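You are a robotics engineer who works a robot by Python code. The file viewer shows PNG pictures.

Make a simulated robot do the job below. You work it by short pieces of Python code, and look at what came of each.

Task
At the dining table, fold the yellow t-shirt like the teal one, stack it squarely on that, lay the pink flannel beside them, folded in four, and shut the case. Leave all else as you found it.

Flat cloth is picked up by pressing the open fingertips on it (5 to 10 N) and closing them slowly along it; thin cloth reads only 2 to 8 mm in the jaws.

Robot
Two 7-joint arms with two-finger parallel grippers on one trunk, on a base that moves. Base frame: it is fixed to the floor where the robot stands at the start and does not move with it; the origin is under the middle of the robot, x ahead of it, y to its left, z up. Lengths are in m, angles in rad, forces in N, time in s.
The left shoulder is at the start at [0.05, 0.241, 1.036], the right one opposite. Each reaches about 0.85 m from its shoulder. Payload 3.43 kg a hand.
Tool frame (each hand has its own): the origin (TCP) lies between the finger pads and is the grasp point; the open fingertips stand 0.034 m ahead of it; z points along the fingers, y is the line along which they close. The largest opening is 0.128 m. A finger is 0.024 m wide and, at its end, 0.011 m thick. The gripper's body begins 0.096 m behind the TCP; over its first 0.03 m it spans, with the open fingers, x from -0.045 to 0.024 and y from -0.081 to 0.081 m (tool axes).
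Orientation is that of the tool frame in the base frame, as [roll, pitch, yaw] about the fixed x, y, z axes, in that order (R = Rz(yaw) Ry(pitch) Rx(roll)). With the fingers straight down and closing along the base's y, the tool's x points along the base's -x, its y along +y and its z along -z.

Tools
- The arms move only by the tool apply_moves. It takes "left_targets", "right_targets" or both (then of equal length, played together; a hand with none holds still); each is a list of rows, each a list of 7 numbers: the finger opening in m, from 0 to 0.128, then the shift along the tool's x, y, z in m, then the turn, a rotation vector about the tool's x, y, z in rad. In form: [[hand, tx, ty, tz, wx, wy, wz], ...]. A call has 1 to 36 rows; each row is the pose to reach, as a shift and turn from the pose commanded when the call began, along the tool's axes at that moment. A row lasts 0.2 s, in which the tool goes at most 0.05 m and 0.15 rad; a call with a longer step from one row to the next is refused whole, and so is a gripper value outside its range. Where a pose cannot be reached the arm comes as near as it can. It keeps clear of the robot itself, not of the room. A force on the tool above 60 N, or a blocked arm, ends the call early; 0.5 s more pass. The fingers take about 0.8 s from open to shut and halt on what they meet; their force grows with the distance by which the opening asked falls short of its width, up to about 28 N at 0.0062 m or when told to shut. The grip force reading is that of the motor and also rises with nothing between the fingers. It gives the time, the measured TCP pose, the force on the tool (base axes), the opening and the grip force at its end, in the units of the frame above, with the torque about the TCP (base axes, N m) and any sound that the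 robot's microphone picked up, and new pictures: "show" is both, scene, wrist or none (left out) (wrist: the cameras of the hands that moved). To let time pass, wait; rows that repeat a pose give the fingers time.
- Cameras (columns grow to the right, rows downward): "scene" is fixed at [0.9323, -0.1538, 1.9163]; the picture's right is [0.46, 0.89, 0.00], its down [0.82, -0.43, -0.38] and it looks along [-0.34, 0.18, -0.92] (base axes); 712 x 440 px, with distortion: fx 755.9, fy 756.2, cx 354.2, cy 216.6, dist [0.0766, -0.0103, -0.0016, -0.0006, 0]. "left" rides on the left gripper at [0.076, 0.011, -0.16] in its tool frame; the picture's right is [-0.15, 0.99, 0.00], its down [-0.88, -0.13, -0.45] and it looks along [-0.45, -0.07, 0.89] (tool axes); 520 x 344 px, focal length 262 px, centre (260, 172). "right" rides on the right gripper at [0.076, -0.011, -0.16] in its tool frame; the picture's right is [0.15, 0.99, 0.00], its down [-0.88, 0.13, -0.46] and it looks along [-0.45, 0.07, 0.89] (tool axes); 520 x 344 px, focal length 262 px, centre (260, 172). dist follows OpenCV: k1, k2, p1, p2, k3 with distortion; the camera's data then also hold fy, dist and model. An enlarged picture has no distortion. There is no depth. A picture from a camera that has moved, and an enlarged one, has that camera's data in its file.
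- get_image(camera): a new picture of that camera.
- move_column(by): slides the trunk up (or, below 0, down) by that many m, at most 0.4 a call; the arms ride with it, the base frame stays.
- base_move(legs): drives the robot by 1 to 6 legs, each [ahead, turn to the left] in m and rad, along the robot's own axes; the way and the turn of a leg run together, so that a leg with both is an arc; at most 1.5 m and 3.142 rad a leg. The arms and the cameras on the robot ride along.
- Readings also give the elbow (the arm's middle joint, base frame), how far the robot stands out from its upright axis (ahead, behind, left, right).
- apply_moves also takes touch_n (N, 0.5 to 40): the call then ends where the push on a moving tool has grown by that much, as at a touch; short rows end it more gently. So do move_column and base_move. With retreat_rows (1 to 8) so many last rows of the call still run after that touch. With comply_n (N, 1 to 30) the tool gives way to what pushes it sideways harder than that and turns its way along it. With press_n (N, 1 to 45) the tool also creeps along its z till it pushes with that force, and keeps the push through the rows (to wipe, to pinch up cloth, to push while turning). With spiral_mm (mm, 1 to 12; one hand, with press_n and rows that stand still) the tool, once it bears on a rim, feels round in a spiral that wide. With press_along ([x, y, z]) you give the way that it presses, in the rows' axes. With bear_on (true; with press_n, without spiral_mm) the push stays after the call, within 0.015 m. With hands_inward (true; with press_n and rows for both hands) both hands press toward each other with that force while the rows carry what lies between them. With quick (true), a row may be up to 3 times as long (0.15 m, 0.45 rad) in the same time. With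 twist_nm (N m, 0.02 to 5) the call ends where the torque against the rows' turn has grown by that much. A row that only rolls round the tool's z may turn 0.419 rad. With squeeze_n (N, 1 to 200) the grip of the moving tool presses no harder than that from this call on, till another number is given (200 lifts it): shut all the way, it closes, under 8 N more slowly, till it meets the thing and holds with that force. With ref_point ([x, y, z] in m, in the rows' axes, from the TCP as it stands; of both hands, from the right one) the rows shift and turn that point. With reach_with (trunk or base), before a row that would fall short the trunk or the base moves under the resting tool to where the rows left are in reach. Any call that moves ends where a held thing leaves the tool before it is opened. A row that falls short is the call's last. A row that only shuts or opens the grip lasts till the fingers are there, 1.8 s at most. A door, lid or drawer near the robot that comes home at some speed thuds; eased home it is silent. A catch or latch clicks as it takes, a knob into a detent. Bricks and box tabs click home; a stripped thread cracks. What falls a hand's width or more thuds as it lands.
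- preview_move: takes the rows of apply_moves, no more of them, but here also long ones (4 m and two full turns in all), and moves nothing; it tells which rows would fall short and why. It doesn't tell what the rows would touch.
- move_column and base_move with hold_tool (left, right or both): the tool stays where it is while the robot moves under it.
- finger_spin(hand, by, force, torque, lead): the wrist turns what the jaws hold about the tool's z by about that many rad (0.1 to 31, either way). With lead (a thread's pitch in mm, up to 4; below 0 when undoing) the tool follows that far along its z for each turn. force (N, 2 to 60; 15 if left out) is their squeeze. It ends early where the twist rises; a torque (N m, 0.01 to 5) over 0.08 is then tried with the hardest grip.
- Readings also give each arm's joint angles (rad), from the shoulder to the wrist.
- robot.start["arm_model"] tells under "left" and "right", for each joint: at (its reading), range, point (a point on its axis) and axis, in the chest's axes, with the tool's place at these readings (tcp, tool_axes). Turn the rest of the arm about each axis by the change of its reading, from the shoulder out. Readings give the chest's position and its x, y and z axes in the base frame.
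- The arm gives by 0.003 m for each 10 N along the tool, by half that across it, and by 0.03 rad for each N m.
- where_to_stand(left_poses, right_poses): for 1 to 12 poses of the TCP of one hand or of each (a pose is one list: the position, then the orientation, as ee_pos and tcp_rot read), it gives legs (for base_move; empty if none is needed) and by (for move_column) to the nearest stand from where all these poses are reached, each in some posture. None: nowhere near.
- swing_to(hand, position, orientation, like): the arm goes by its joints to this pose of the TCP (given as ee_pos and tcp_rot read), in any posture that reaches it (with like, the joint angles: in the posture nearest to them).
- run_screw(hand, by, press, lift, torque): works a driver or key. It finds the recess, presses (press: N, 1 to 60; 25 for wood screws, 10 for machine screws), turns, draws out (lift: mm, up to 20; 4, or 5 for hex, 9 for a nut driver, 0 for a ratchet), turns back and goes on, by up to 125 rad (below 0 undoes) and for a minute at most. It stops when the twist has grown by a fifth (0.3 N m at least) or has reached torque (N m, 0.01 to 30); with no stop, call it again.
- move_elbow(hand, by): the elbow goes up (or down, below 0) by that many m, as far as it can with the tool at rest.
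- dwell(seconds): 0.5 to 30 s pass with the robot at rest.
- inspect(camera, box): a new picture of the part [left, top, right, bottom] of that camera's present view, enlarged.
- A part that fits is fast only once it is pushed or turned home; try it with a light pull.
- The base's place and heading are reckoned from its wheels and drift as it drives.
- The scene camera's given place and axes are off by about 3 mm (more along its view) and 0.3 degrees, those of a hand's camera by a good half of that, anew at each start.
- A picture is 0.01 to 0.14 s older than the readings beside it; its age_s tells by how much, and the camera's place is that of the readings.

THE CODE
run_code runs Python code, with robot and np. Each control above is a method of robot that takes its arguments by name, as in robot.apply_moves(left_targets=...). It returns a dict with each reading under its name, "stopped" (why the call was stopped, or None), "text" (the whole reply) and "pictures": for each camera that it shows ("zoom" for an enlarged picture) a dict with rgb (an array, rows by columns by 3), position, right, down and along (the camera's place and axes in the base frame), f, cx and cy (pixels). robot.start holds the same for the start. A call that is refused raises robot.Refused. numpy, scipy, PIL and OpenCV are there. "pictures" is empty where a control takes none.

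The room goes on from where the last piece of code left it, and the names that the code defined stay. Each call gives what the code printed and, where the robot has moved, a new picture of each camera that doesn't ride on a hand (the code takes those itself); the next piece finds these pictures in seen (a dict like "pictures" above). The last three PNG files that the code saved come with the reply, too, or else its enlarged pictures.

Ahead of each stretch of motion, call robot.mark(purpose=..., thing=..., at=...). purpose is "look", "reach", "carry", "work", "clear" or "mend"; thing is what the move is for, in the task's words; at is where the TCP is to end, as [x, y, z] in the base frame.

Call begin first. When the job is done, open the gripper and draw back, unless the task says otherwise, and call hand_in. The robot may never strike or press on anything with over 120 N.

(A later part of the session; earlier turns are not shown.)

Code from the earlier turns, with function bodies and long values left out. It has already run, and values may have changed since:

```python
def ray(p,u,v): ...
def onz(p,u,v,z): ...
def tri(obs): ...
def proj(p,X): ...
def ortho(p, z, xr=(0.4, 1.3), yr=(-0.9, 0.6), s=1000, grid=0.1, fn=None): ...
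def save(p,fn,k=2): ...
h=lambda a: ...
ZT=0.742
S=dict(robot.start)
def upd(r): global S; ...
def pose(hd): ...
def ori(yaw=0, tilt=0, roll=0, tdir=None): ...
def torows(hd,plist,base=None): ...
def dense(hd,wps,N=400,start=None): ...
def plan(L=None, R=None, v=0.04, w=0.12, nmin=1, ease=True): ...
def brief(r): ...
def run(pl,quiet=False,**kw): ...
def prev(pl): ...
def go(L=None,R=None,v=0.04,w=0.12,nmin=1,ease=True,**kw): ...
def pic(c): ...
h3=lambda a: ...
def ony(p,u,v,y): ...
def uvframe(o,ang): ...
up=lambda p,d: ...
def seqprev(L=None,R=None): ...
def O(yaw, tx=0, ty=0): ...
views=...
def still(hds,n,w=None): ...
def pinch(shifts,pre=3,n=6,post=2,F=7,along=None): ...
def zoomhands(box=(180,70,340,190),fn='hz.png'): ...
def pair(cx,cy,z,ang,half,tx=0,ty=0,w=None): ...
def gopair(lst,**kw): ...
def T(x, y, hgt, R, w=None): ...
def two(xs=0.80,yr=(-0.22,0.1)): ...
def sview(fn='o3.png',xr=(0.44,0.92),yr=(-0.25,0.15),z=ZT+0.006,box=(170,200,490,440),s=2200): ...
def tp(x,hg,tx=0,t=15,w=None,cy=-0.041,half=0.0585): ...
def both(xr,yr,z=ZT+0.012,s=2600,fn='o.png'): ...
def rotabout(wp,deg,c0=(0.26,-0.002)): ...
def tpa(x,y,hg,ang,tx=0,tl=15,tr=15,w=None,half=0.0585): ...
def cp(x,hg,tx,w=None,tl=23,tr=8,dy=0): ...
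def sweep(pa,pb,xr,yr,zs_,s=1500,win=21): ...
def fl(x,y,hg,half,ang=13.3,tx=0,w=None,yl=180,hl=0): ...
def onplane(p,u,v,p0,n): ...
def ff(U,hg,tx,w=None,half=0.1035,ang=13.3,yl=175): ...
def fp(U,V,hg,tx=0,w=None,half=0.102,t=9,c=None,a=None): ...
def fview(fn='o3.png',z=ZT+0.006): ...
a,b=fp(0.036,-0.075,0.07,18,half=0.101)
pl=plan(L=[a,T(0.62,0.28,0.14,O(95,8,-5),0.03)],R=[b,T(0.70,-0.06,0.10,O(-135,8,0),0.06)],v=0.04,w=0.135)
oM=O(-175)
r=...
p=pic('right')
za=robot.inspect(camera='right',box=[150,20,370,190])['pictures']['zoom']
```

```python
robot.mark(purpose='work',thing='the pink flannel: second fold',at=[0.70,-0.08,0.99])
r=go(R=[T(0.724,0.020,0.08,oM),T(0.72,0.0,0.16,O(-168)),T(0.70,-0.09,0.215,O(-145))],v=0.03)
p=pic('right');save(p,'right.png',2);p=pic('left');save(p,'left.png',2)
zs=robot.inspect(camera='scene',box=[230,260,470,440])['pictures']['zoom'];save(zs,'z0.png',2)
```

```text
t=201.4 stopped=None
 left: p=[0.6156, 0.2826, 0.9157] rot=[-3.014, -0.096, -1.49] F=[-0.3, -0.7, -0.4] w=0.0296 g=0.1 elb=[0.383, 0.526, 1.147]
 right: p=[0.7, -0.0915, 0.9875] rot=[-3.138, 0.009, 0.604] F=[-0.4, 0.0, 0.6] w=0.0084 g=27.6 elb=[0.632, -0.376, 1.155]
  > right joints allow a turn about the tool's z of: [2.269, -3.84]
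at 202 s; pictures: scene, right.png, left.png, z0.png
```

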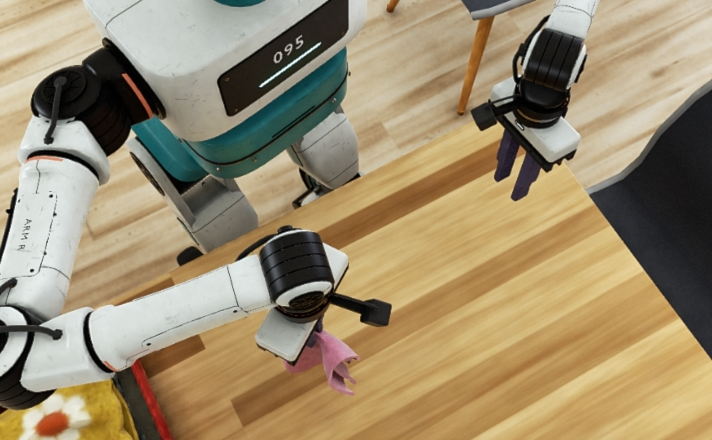

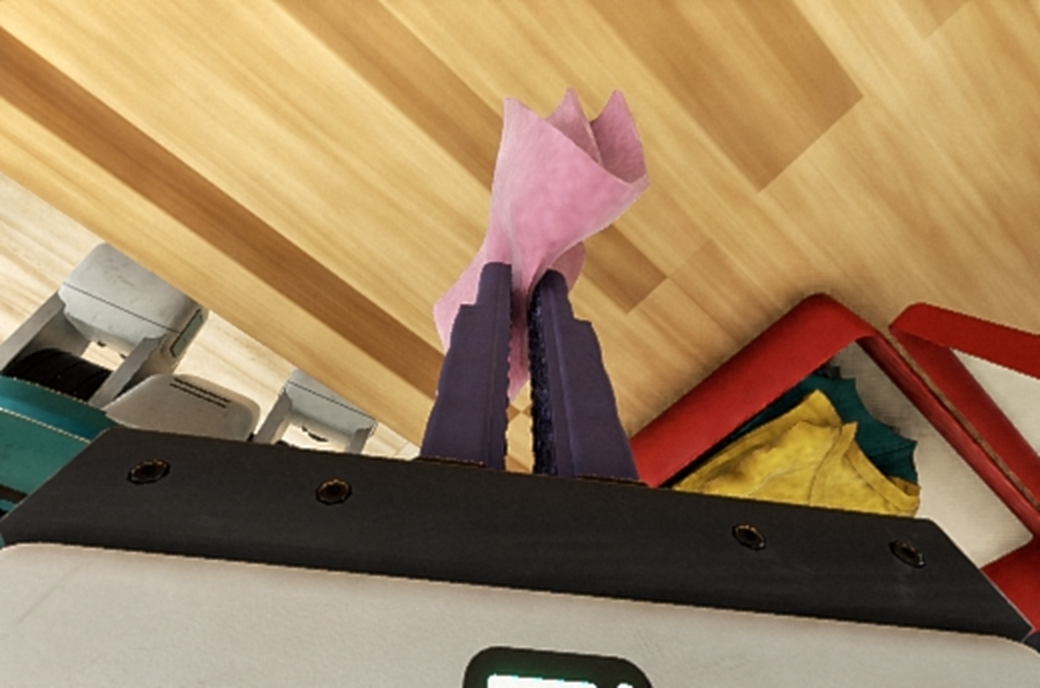

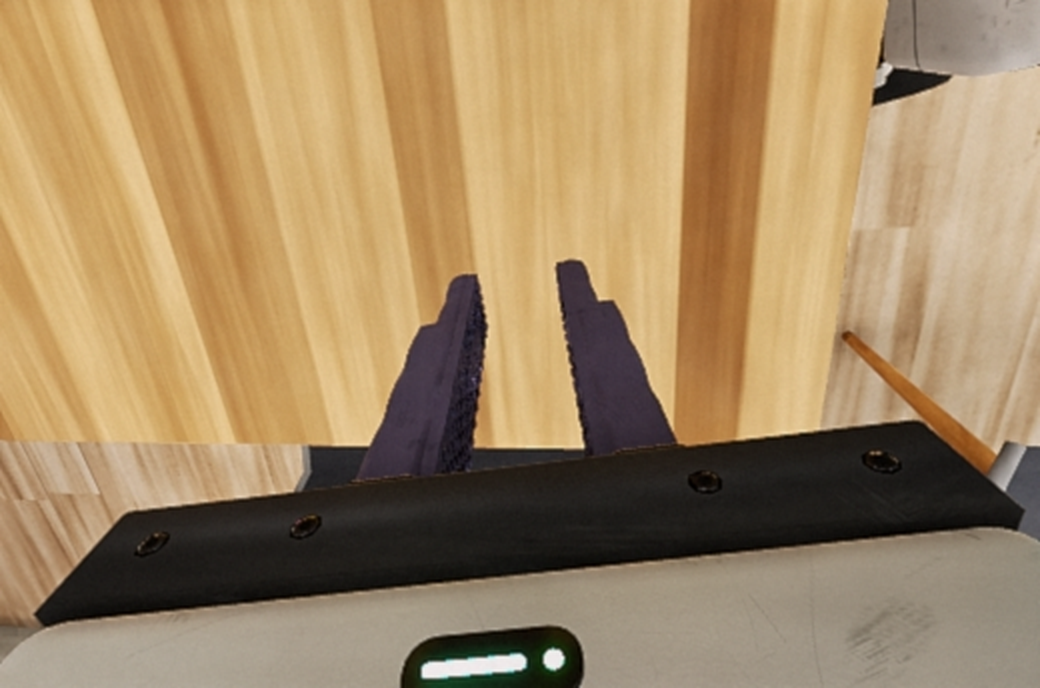

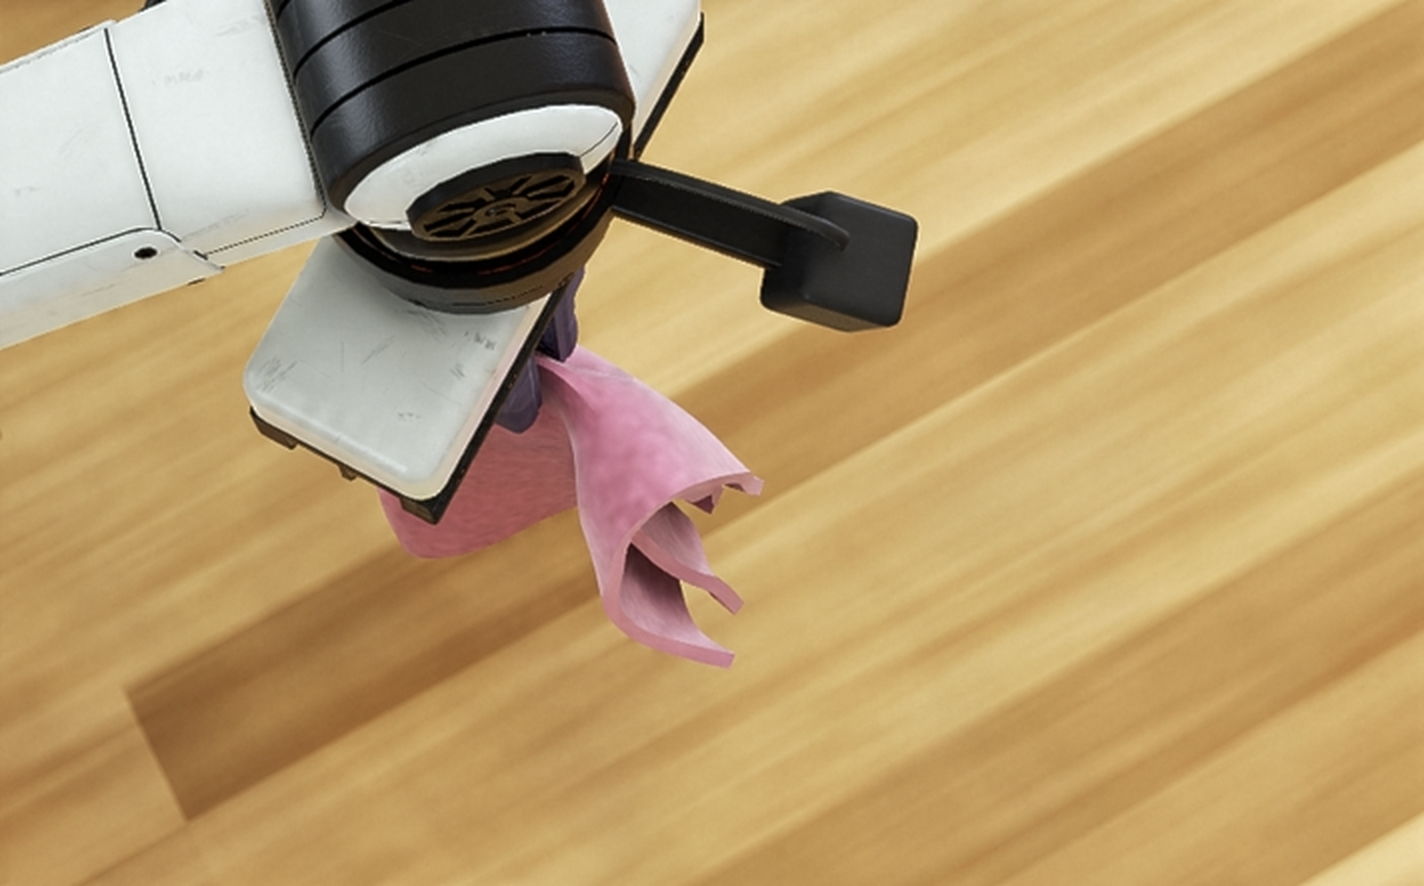

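```python
print({k:S[k] for k in S if k not in ('pictures','text')} if isinstance(S,dict) else S)
import inspect as _i
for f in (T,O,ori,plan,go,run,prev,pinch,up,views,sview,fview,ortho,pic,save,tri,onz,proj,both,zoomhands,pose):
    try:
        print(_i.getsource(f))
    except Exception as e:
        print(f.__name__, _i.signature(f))
views()
p=pic('scene'); save(p,'scene.png',2)
```

```text
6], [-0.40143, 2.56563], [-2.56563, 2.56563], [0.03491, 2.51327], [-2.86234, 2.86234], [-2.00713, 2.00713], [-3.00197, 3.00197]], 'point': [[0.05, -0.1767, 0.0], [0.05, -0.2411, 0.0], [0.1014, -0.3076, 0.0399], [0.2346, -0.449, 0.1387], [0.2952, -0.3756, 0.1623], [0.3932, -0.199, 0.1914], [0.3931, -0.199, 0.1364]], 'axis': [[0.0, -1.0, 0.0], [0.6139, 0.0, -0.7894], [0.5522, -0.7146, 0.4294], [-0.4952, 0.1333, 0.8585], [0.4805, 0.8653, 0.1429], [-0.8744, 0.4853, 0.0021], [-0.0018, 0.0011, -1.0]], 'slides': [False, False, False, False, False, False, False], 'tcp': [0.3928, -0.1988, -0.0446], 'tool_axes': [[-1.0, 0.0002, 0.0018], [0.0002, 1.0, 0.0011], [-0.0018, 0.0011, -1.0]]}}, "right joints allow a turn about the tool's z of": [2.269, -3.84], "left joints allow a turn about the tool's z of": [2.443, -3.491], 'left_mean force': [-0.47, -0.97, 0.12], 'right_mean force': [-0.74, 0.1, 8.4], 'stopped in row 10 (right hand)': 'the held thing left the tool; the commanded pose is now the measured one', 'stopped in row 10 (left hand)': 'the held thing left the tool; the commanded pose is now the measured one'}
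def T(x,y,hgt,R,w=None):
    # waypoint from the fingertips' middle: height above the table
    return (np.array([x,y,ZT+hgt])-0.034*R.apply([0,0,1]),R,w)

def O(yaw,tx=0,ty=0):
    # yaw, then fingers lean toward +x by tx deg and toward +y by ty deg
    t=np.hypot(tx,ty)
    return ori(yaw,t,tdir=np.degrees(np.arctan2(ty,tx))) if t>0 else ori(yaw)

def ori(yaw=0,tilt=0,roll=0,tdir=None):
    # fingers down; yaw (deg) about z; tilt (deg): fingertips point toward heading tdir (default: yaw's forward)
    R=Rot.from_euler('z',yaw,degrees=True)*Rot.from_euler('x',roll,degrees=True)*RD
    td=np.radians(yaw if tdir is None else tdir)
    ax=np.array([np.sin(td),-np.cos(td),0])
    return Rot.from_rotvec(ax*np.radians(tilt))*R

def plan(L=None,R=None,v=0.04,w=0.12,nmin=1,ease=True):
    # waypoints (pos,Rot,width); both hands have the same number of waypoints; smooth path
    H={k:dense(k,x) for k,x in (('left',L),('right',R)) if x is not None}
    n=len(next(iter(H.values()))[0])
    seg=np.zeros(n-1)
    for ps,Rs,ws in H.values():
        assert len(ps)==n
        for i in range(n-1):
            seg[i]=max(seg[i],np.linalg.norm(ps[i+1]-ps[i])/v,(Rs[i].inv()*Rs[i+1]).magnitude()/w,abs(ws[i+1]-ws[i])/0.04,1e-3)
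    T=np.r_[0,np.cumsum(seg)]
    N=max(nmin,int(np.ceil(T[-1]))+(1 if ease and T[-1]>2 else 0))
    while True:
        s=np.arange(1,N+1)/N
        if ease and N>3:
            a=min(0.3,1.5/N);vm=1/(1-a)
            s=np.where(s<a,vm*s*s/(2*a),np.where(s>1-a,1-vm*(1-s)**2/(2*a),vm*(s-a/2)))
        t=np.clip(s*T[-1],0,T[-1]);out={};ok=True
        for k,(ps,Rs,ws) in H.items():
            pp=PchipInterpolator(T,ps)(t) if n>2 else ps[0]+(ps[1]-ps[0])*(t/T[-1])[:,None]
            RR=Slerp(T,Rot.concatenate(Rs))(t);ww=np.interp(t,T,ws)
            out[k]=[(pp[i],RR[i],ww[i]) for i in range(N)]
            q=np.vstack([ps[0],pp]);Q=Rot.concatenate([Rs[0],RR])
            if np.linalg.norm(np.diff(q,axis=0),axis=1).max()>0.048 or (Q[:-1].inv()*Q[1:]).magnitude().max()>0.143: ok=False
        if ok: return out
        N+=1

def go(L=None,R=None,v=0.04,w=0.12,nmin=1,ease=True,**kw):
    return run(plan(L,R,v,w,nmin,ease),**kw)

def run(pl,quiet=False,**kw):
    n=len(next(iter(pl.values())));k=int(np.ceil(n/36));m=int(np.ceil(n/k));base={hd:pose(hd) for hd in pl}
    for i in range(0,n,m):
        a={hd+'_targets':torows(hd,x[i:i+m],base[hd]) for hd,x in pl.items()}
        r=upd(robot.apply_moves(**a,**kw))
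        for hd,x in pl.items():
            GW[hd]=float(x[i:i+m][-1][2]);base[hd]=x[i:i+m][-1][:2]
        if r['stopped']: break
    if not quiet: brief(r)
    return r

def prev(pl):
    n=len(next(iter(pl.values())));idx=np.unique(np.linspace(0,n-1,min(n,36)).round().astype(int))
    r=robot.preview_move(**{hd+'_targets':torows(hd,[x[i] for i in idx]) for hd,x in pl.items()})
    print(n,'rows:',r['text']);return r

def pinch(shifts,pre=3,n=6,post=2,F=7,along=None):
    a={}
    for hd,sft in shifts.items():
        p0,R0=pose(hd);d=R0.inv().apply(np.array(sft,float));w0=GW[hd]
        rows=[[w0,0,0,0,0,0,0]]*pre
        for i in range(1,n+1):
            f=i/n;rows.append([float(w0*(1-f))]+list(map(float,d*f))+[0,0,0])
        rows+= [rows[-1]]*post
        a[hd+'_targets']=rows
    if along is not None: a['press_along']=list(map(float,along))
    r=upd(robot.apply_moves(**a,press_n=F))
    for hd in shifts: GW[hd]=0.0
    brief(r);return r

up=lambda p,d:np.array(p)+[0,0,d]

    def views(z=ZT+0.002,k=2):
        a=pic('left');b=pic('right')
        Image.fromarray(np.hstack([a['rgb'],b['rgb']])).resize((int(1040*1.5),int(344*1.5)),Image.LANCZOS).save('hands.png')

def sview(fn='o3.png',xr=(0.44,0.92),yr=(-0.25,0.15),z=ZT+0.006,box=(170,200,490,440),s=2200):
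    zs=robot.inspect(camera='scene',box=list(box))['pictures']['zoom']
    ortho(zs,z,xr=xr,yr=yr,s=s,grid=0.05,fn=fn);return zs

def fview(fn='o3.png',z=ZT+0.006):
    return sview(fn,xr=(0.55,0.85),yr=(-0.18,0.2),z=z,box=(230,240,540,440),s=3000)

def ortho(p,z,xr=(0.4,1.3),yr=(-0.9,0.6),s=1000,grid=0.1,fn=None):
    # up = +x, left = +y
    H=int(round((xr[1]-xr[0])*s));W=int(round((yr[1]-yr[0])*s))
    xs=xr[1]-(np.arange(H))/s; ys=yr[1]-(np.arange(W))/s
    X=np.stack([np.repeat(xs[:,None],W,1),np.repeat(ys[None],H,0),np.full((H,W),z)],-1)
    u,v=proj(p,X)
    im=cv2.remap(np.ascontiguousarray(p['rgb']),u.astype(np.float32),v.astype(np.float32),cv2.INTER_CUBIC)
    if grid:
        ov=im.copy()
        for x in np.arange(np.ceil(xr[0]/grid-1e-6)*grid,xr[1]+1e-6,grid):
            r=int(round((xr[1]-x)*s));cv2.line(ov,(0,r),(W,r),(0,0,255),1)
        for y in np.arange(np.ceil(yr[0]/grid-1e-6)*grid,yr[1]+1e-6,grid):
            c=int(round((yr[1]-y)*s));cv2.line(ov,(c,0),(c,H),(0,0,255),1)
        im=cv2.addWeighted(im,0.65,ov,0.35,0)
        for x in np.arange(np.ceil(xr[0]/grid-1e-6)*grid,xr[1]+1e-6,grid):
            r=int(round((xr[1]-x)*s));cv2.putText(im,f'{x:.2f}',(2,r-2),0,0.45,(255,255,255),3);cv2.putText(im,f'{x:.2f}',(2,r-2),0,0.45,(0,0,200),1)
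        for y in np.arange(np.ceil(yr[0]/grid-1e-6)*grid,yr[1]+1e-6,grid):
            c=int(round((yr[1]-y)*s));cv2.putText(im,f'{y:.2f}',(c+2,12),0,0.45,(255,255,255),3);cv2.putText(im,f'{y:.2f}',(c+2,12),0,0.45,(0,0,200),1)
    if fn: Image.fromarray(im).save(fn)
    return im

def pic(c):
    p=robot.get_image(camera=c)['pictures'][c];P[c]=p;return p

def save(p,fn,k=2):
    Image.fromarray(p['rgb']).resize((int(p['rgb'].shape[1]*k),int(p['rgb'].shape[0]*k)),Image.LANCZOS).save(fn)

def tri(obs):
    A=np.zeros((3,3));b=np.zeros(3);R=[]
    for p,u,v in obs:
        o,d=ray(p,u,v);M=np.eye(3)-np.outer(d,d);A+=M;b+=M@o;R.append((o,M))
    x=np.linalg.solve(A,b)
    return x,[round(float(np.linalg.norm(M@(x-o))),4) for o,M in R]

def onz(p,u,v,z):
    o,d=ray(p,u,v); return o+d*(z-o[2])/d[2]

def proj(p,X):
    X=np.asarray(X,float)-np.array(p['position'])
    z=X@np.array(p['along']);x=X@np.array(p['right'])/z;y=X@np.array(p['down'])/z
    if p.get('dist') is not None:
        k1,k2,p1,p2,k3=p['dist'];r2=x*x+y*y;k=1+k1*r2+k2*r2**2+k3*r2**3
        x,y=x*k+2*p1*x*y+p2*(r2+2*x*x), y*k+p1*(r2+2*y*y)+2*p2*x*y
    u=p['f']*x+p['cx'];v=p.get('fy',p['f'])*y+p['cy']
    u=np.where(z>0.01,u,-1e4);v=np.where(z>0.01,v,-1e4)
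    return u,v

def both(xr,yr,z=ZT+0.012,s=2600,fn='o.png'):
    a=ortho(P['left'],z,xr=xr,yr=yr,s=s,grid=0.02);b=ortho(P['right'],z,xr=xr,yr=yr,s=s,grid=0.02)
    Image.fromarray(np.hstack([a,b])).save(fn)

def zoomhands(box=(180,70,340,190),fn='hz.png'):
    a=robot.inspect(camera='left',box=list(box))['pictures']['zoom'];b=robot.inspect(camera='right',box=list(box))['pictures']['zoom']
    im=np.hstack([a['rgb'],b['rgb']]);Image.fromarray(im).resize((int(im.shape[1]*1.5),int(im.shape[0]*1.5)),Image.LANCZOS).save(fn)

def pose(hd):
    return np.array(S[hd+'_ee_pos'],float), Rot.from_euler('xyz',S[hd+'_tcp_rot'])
at 203 s; pictures: hands.png, scene.png
```

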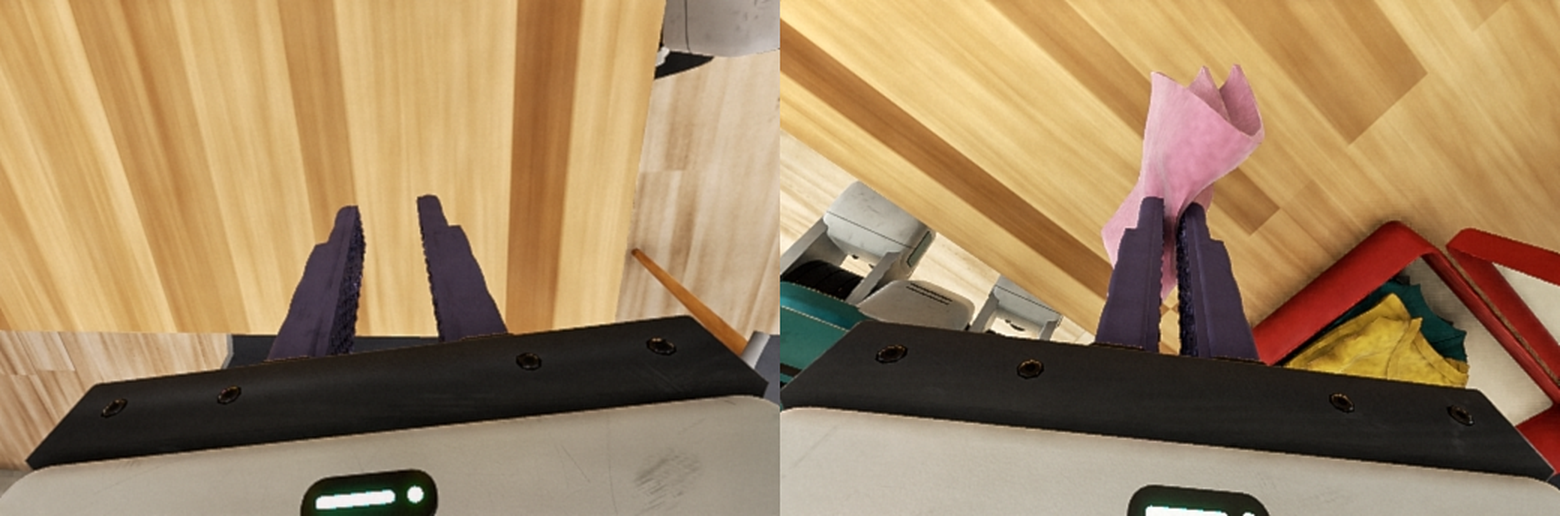

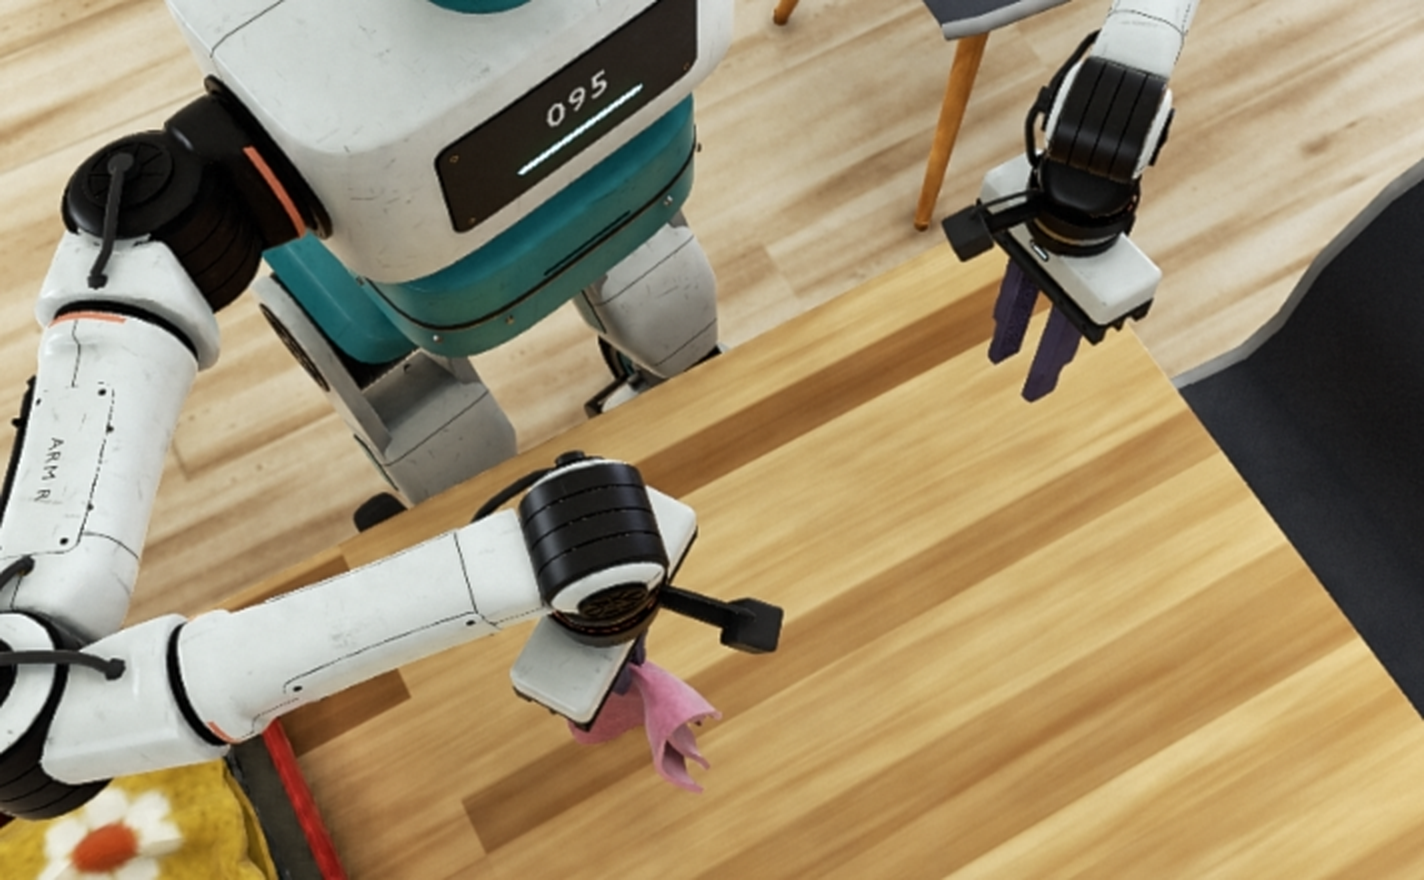

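```python
a=robot.inspect(camera='scene',box=[265,300,385,410])['pictures']['zoom']
b=robot.inspect(camera='right',box=[190,25,350,215])['pictures']['zoom']
ZA,ZB=a,b
save(a,'a.png',1.5);save(b,'b.png',1.5)
print(a['rgb'].shape,b['rgb'].shape)
print(pose('right')[0],pose('right')[1].as_matrix().round(2))
```

```text
(443, 712, 3) (344, 520, 3)
[ 0.7    -0.0915  0.9875] [[ 0.82  0.57 -0.01]
 [ 0.57 -0.82 -0.  ]
 [-0.01 -0.   -1.  ]]
at 203 s; pictures: a.png, b.png
```

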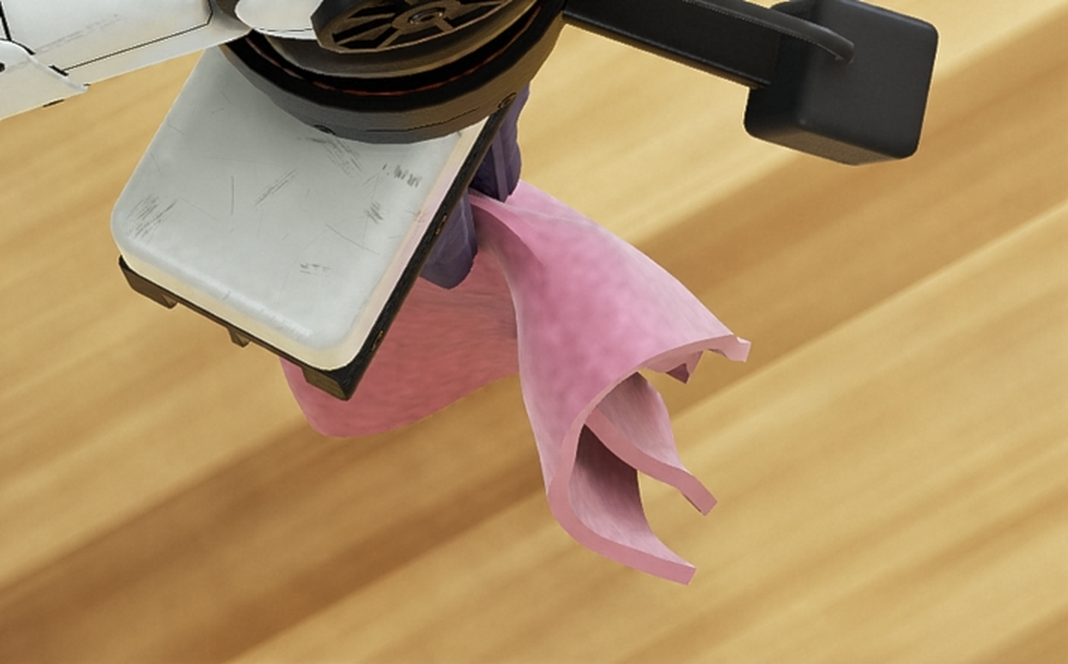

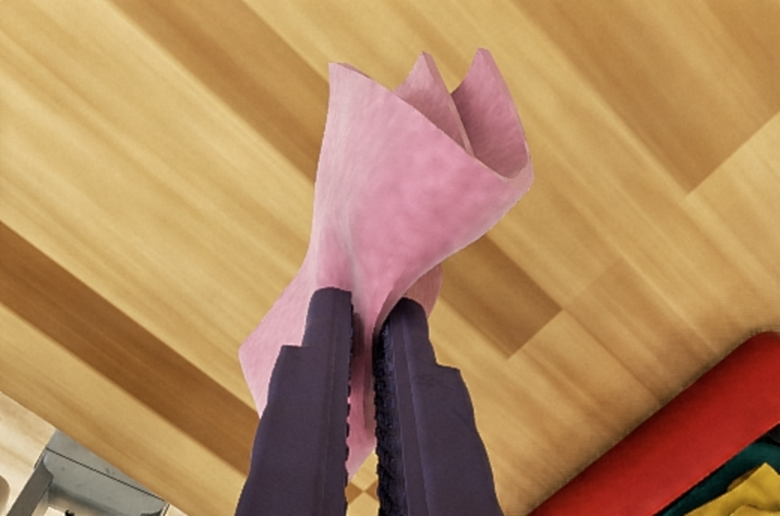

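```python
p0,R0=pose('right')
def tt(ua,ub):
    x,e=tri([(ZA,ua[0]/1.5,ua[1]/1.5),(ZB,ub[0]/1.5,ub[1]/1.5)])
    return x.round(3),R0.inv().apply(x-p0).round(3),e
for n,ua,ub in [('A',(747,342),(331,64)),('A2',(688,378),(345,66)),('B2',(714,505),(425,53)),('B',(693,572),(483,50)),('r1',(575,410),(505,177)),('r2',(555,490),(525,178)),('r3',(600,385),(460,150)),('r4',(548,500),(532,165))]:
    print(n,*tt(ua,ub))
```

```text
A [ 0.738 -0.039  0.852] [ 0.062 -0.021  0.135] [0.0029, 0.0029]
A2 [ 0.736 -0.048  0.821] [ 0.056 -0.015  0.166] [0.0083, 0.0083]
B2 [ 0.765 -0.063  0.838] [0.072 0.014 0.148] [0.0025, 0.0025]
B [ 0.78  -0.076  0.859] [0.076 0.033 0.128] [0.0024, 0.0024]
r1 [ 0.754 -0.089  0.957] [0.046 0.029 0.03 ] [0.0034, 0.0034]
r2 [ 0.76  -0.1    0.928] [0.045 0.041 0.059] [0.0011, 0.0011]
r3 [ 0.75  -0.08   0.939] [0.048 0.019 0.048] [0.0046, 0.0046]
r4 [ 0.762 -0.101  0.924] [0.047 0.044 0.063] [0.0031, 0.0031]
at 203 s; pictures: none, as the robot has not moved
```

```python
W=[(np.array([0.69,-0.22,1.025]),O(-130),0.0),(np.array([0.69,-0.45,1.03]),O(-105),0.0),(np.array([0.71,-0.645,1.01]),O(-90),0.0)]
pl=plan(R=W,v=0.03)
r=prev(pl)
W2=W+[T(0.735,-0.65,0.12,O(-90),0.0),T(0.68,-0.65,0.07,O(-90,15),0.0),T(0.62,-0.65,0.022,O(-90,28),0.0)]
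r=prev(plan(R=W2,v=0.03))
print(S['right_elbow'] if 'right_elbow' in S else [k for k in S if 'elbow' in k])
```

```text
20 rows: right hand would fall short: row 11, 12, 13, 14, 15, 16, 17, 18, 19, 20 (row 11: joint 1, 6 at its end (1 is at the shoulder); short by 0.011 m and 0.017 rad; another posture of the arm reaches the last pose; with reach_with the robot looks for a place from which the rows are in reach)
30 rows: right hand would fall short: row 11, 12, 13, 14, 15, 16, 17, 18, 19, 20, 21, 22, 23, 24 (row 11: joint 1, 6 at its end (1 is at the shoulder); short by 0.005 m and 0.0 rad; another posture of the arm reaches the last pose; with reach_with the robot looks for a place from which the rows are in reach)
[0.632, -0.376, 1.155]
at 203 s; pictures: scene
```

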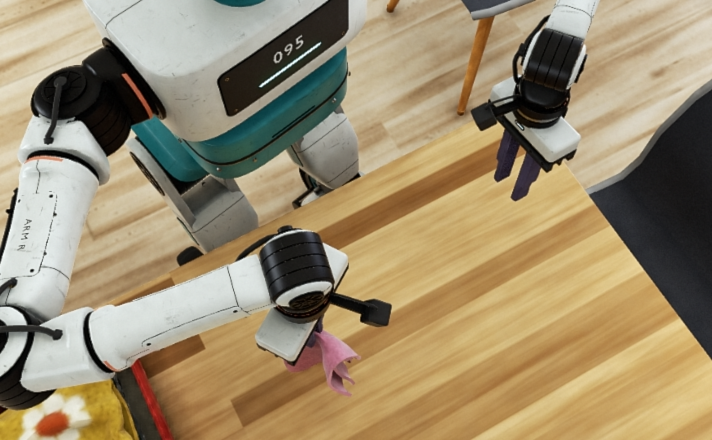

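```python
print([ (k,S[k]) for k in S if 'col' in k or 'trunk' in k or 'joint' in k][:8] )
def pz(w): return list(map(float,w[0]))+list(map(float,w[1].as_euler('xyz')))
print(robot.where_to_stand(right_poses=[pz(w) for w in W2])['text'])
for tx,ty in [(10,0),(15,0),(20,0),(10,-10),(15,-10)]:
    W=[(np.array([0.70,-0.22,1.015]),O(-130,tx/2,ty/2),0.0),(np.array([0.70,-0.45,1.015]),O(-105,tx,ty),0.0),(np.array([0.715,-0.645,0.99]),O(-90,tx,ty),0.0)]
    W3=W+[T(0.735,-0.65,0.12,O(-90,tx,0),0.0),T(0.68,-0.65,0.07,O(-90,20),0.0),T(0.62,-0.65,0.022,O(-90,28),0.0)]
    print(tx,ty);r=prev(plan(R=W3,v=0.03))
```

```text
[('left_joint angles', [1.785, 0.962, -1.677, 2.105, -1.484, 1.419, -0.576]), ('right_joint angles', [1.77, 0.806, -1.429, 1.934, -1.328, 1.787, 0.794]), ('trunk travel left (down, up)', [-0.279, 0.122]), ("right joints allow a turn about the tool's z of", [2.269, -3.84]), ("left joints allow a turn about the tool's z of", [2.443, -3.491])]
legs: [[0.0, -1.571], [0.075, 0.0], [0.0, 1.571]]
by: 0.0
10 0
29 rows: every row is in reach
15 0
29 rows: every row is in reach
20 0
29 rows: every row is in reach
10 -10
29 rows: every row is in reach
15 -10
29 rows: every row is in reach
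at 203 s; pictures: scene
```

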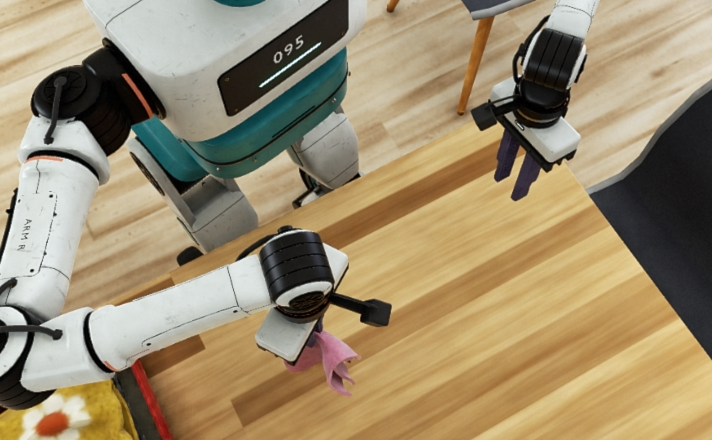

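```python
tx=10
W=[(np.array([0.70,-0.22,1.018]),O(-130,tx/2,0),0.0),(np.array([0.70,-0.45,1.02]),O(-105,tx,0),0.0),(np.array([0.705,-0.645,0.985]),O(-90,tx,0),0.0)]
pl=plan(R=W,v=0.032)
r=prev(pl)
if 'every row' in r['text']:
    robot.mark(purpose='carry',thing='pink flannel',at=[0.705,-0.645,0.985])
    run(pl)
    p=pic('right');save(p,'r.png',2.5);PR1=p
    ortho(p,ZT+0.004,xr=(0.48,0.9),yr=(-0.85,-0.4),s=2000,grid=0.05,fn='o.png')
```

```text
19 rows: every row is in reach
t=207.2 stopped=None
 left: p=[0.6157, 0.2827, 0.9159] rot=[-3.014, -0.096, -1.49] F=[-0.3, 0.4, -0.3] w=0.0296 g=0.1 elb=[0.383, 0.526, 1.146]
 right: p=[0.7084, -0.6447, 0.9845] rot=[2.964, 0.0, 1.574] F=[-1.7, 0.6, 1.2] w=0.0084 g=27.7 elb=[0.411, -0.531, 1.108]
  > right joints allow a turn about the tool's z of: [4.887, -1.047]
at 207 s; pictures: scene, r.png, o.png
```

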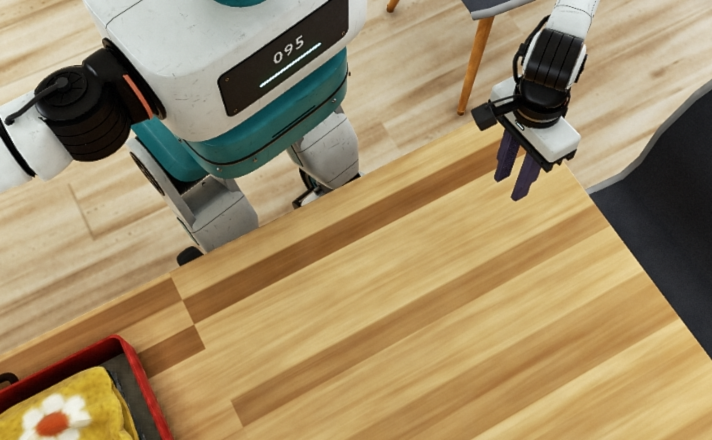

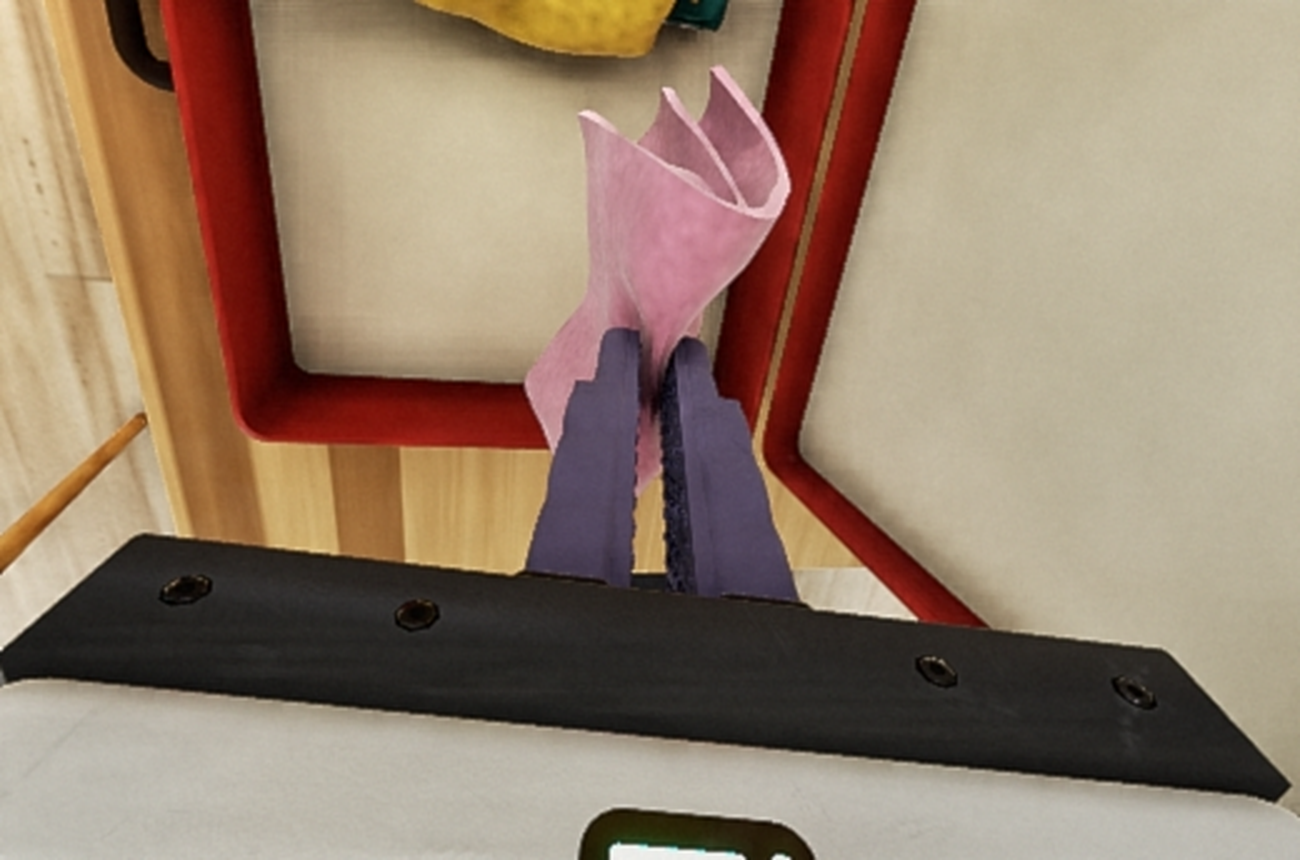

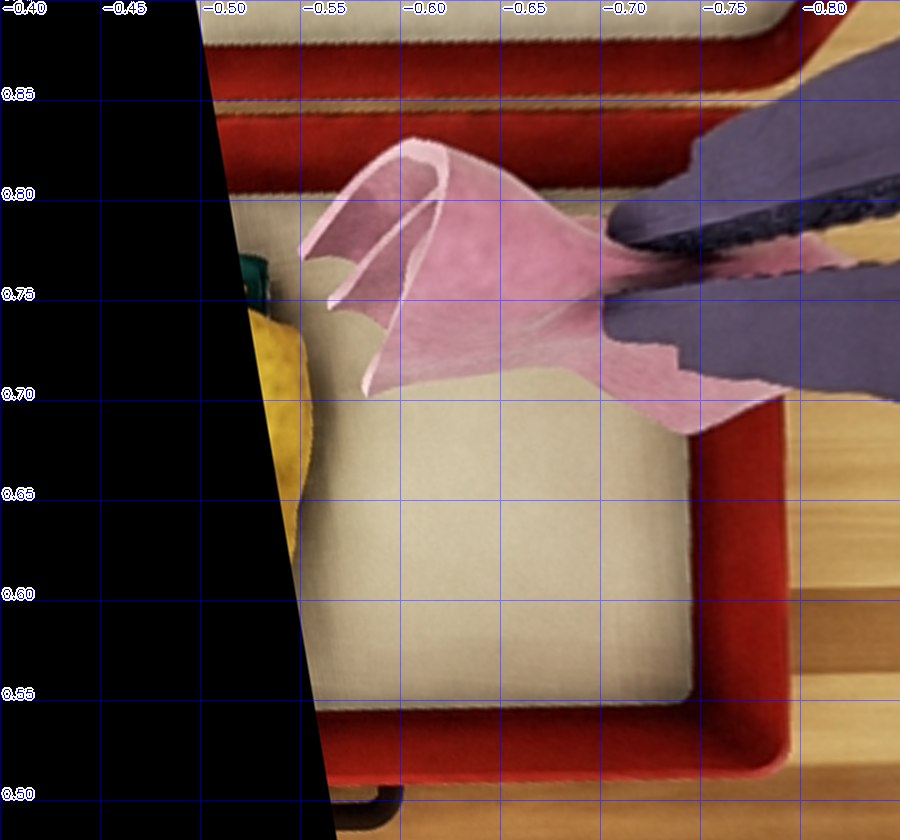

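```python
Y=-0.650
W=[T(0.745,Y,0.16,O(-90,11),0.0),T(0.748,Y,0.128,O(-90,13),0.0),T(0.73,Y,0.110,O(-90,16),0.0),T(0.695,Y,0.085,O(-90,21),0.0)]
pl=plan(R=W,v=0.016)
r=prev(pl)
if 'every row' in r['text']:
    robot.mark(purpose='carry',thing='pink flannel',at=[0.615,Y,0.794])
    run(pl)
    p=pic('right');save(p,'r.png',2.5);PR2=p
```

```text
12 rows: every row is in reach
t=211.5 stopped=None
 left: p=[0.6155, 0.2825, 0.9159] rot=[-3.014, -0.096, -1.49] F=[-0.4, 1.1, 0.1] w=0.0296 g=0.0 elb=[0.383, 0.526, 1.147]
 right: p=[0.6833, -0.6494, 0.8578] rot=[2.773, 0.0, 1.576] F=[0.1, -0.8, 2.0] w=0.0084 g=27.6 elb=[0.323, -0.531, 1.094]
  > right joints allow a turn about the tool's z of: [4.887, -1.047]
at 211 s; pictures: scene, r.png
```

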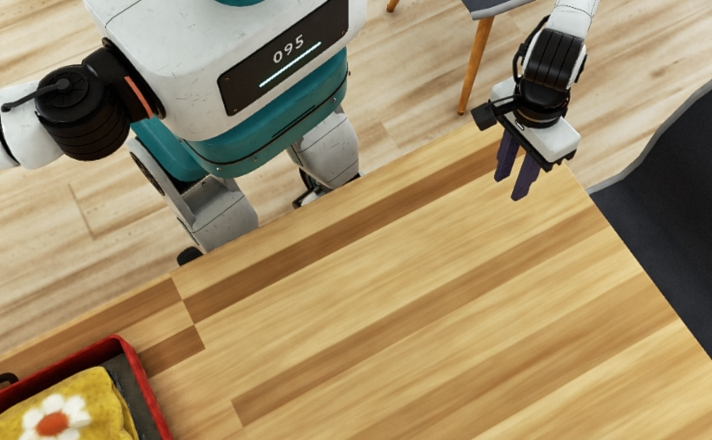

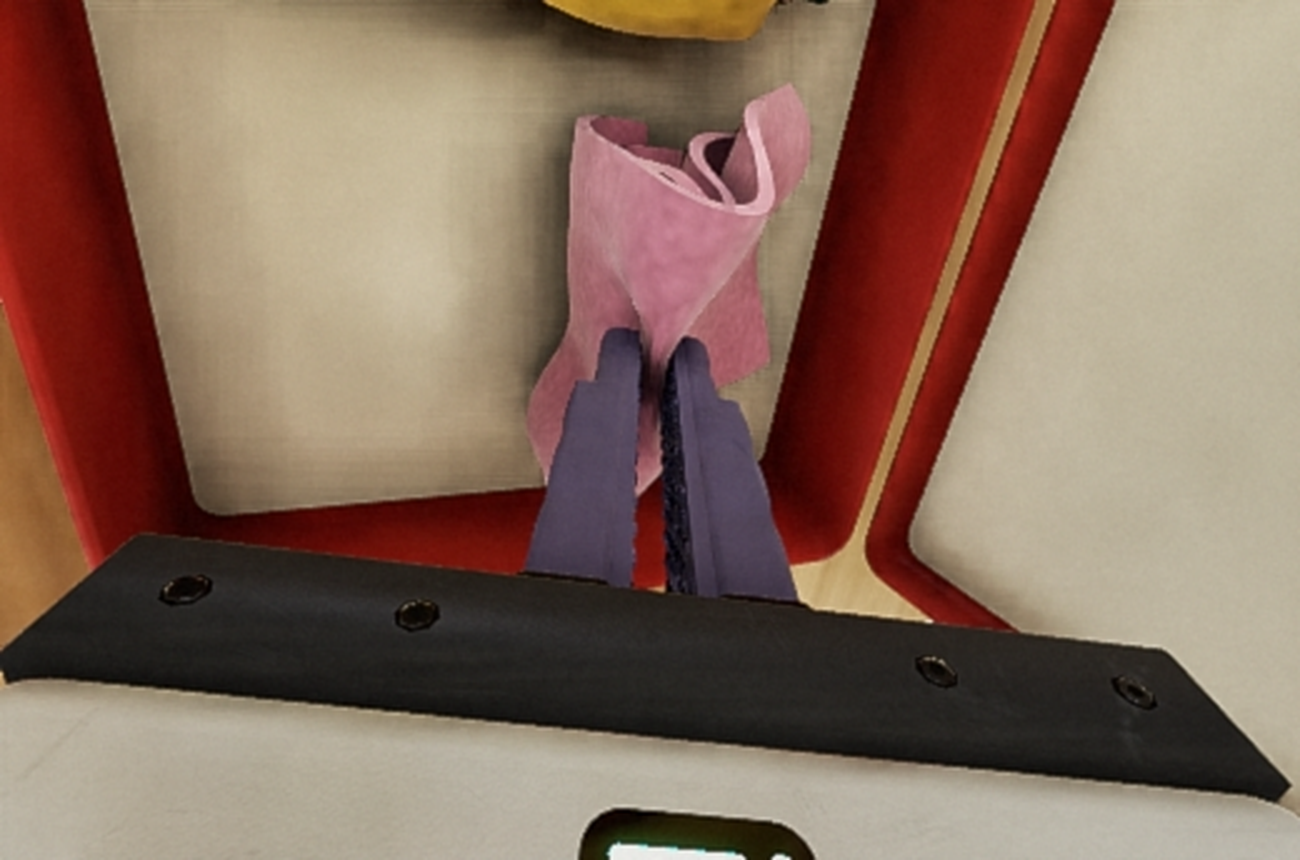

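```python
b=robot.inspect(camera='right',box=[215,20,335,110])['pictures']['zoom'];save(b,'b.png',2.2)
ortho(PR2,ZT+0.006,xr=(0.52,0.84),yr=(-0.78,-0.5),s=3000,grid=0.02,fn='o.png')
```

```text
at 212 s; pictures: b.png, o.png
```

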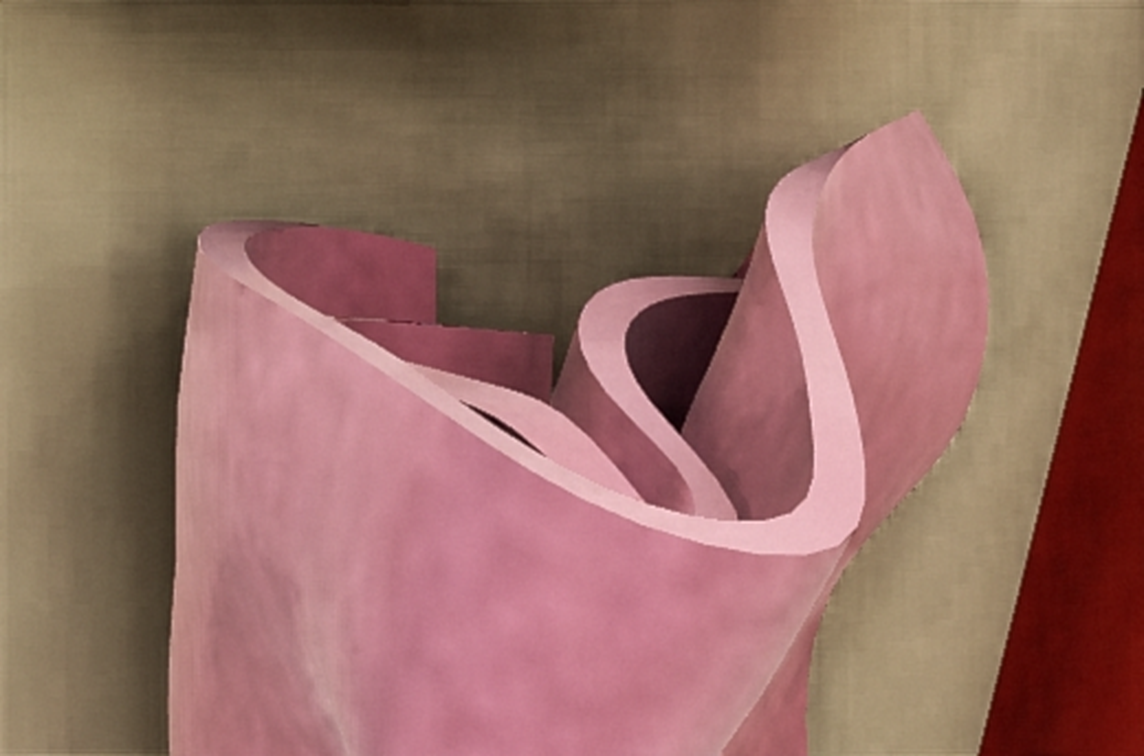

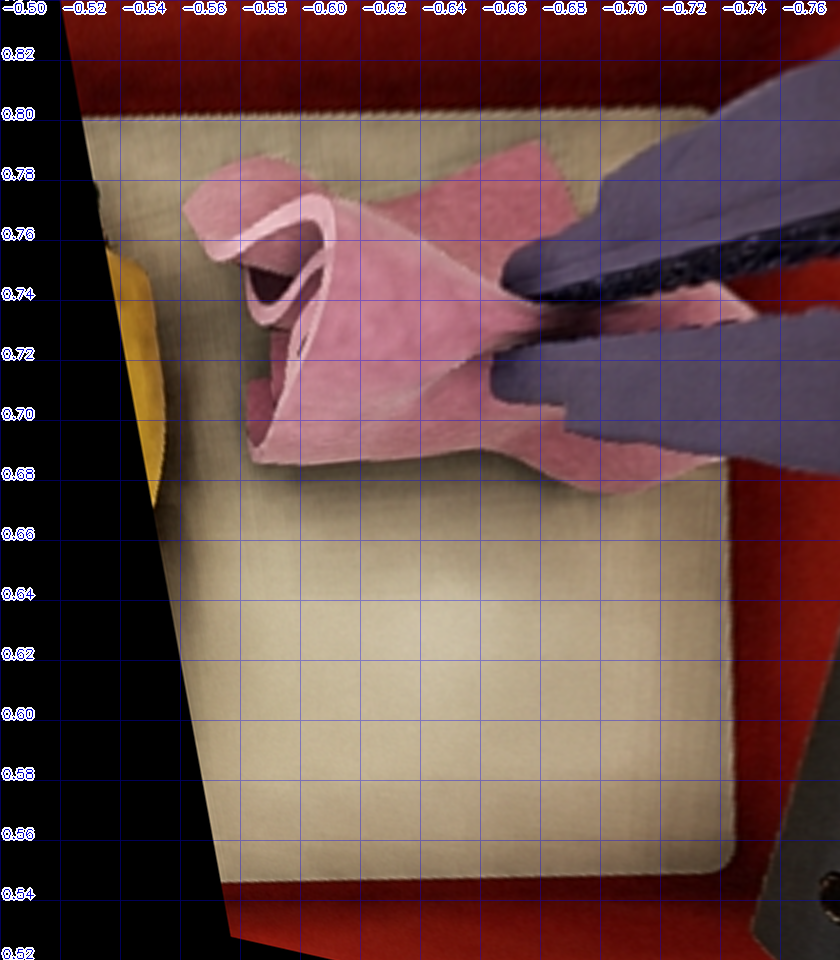

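```python
W=[T(0.66,Y,0.070,O(-90,22),0.0),T(0.625,Y,0.047,O(-90,22),0.0),T(0.603,Y,0.025,O(-90,20),0.0)]
pl=plan(R=W,v=0.016)
r=prev(pl)
if 'every row' in r['text']:
    run(pl)
    p=pic('right');save(p,'r.png',2.5);PR3=p
    ortho(p,ZT+0.012,xr=(0.52,0.84),yr=(-0.78,-0.5),s=3000,grid=0.02,fn='o.png')
```

```text
8 rows: every row is in reach
t=213.6 stopped=None
 left: p=[0.6157, 0.2825, 0.9159] rot=[-3.014, -0.096, -1.49] F=[-0.1, 1.3, 0.4] w=0.0296 g=0.1 elb=[0.383, 0.526, 1.145]
 right: p=[0.5912, -0.6504, 0.7995] rot=[2.791, 0.0, 1.569] F=[0.4, -0.4, 3.5] w=0.0084 g=27.1 elb=[0.251, -0.511, 1.081]
  > right joints allow a turn about the tool's z of: [6.283, -0.873]
at 214 s; pictures: scene, r.png, o.png
```

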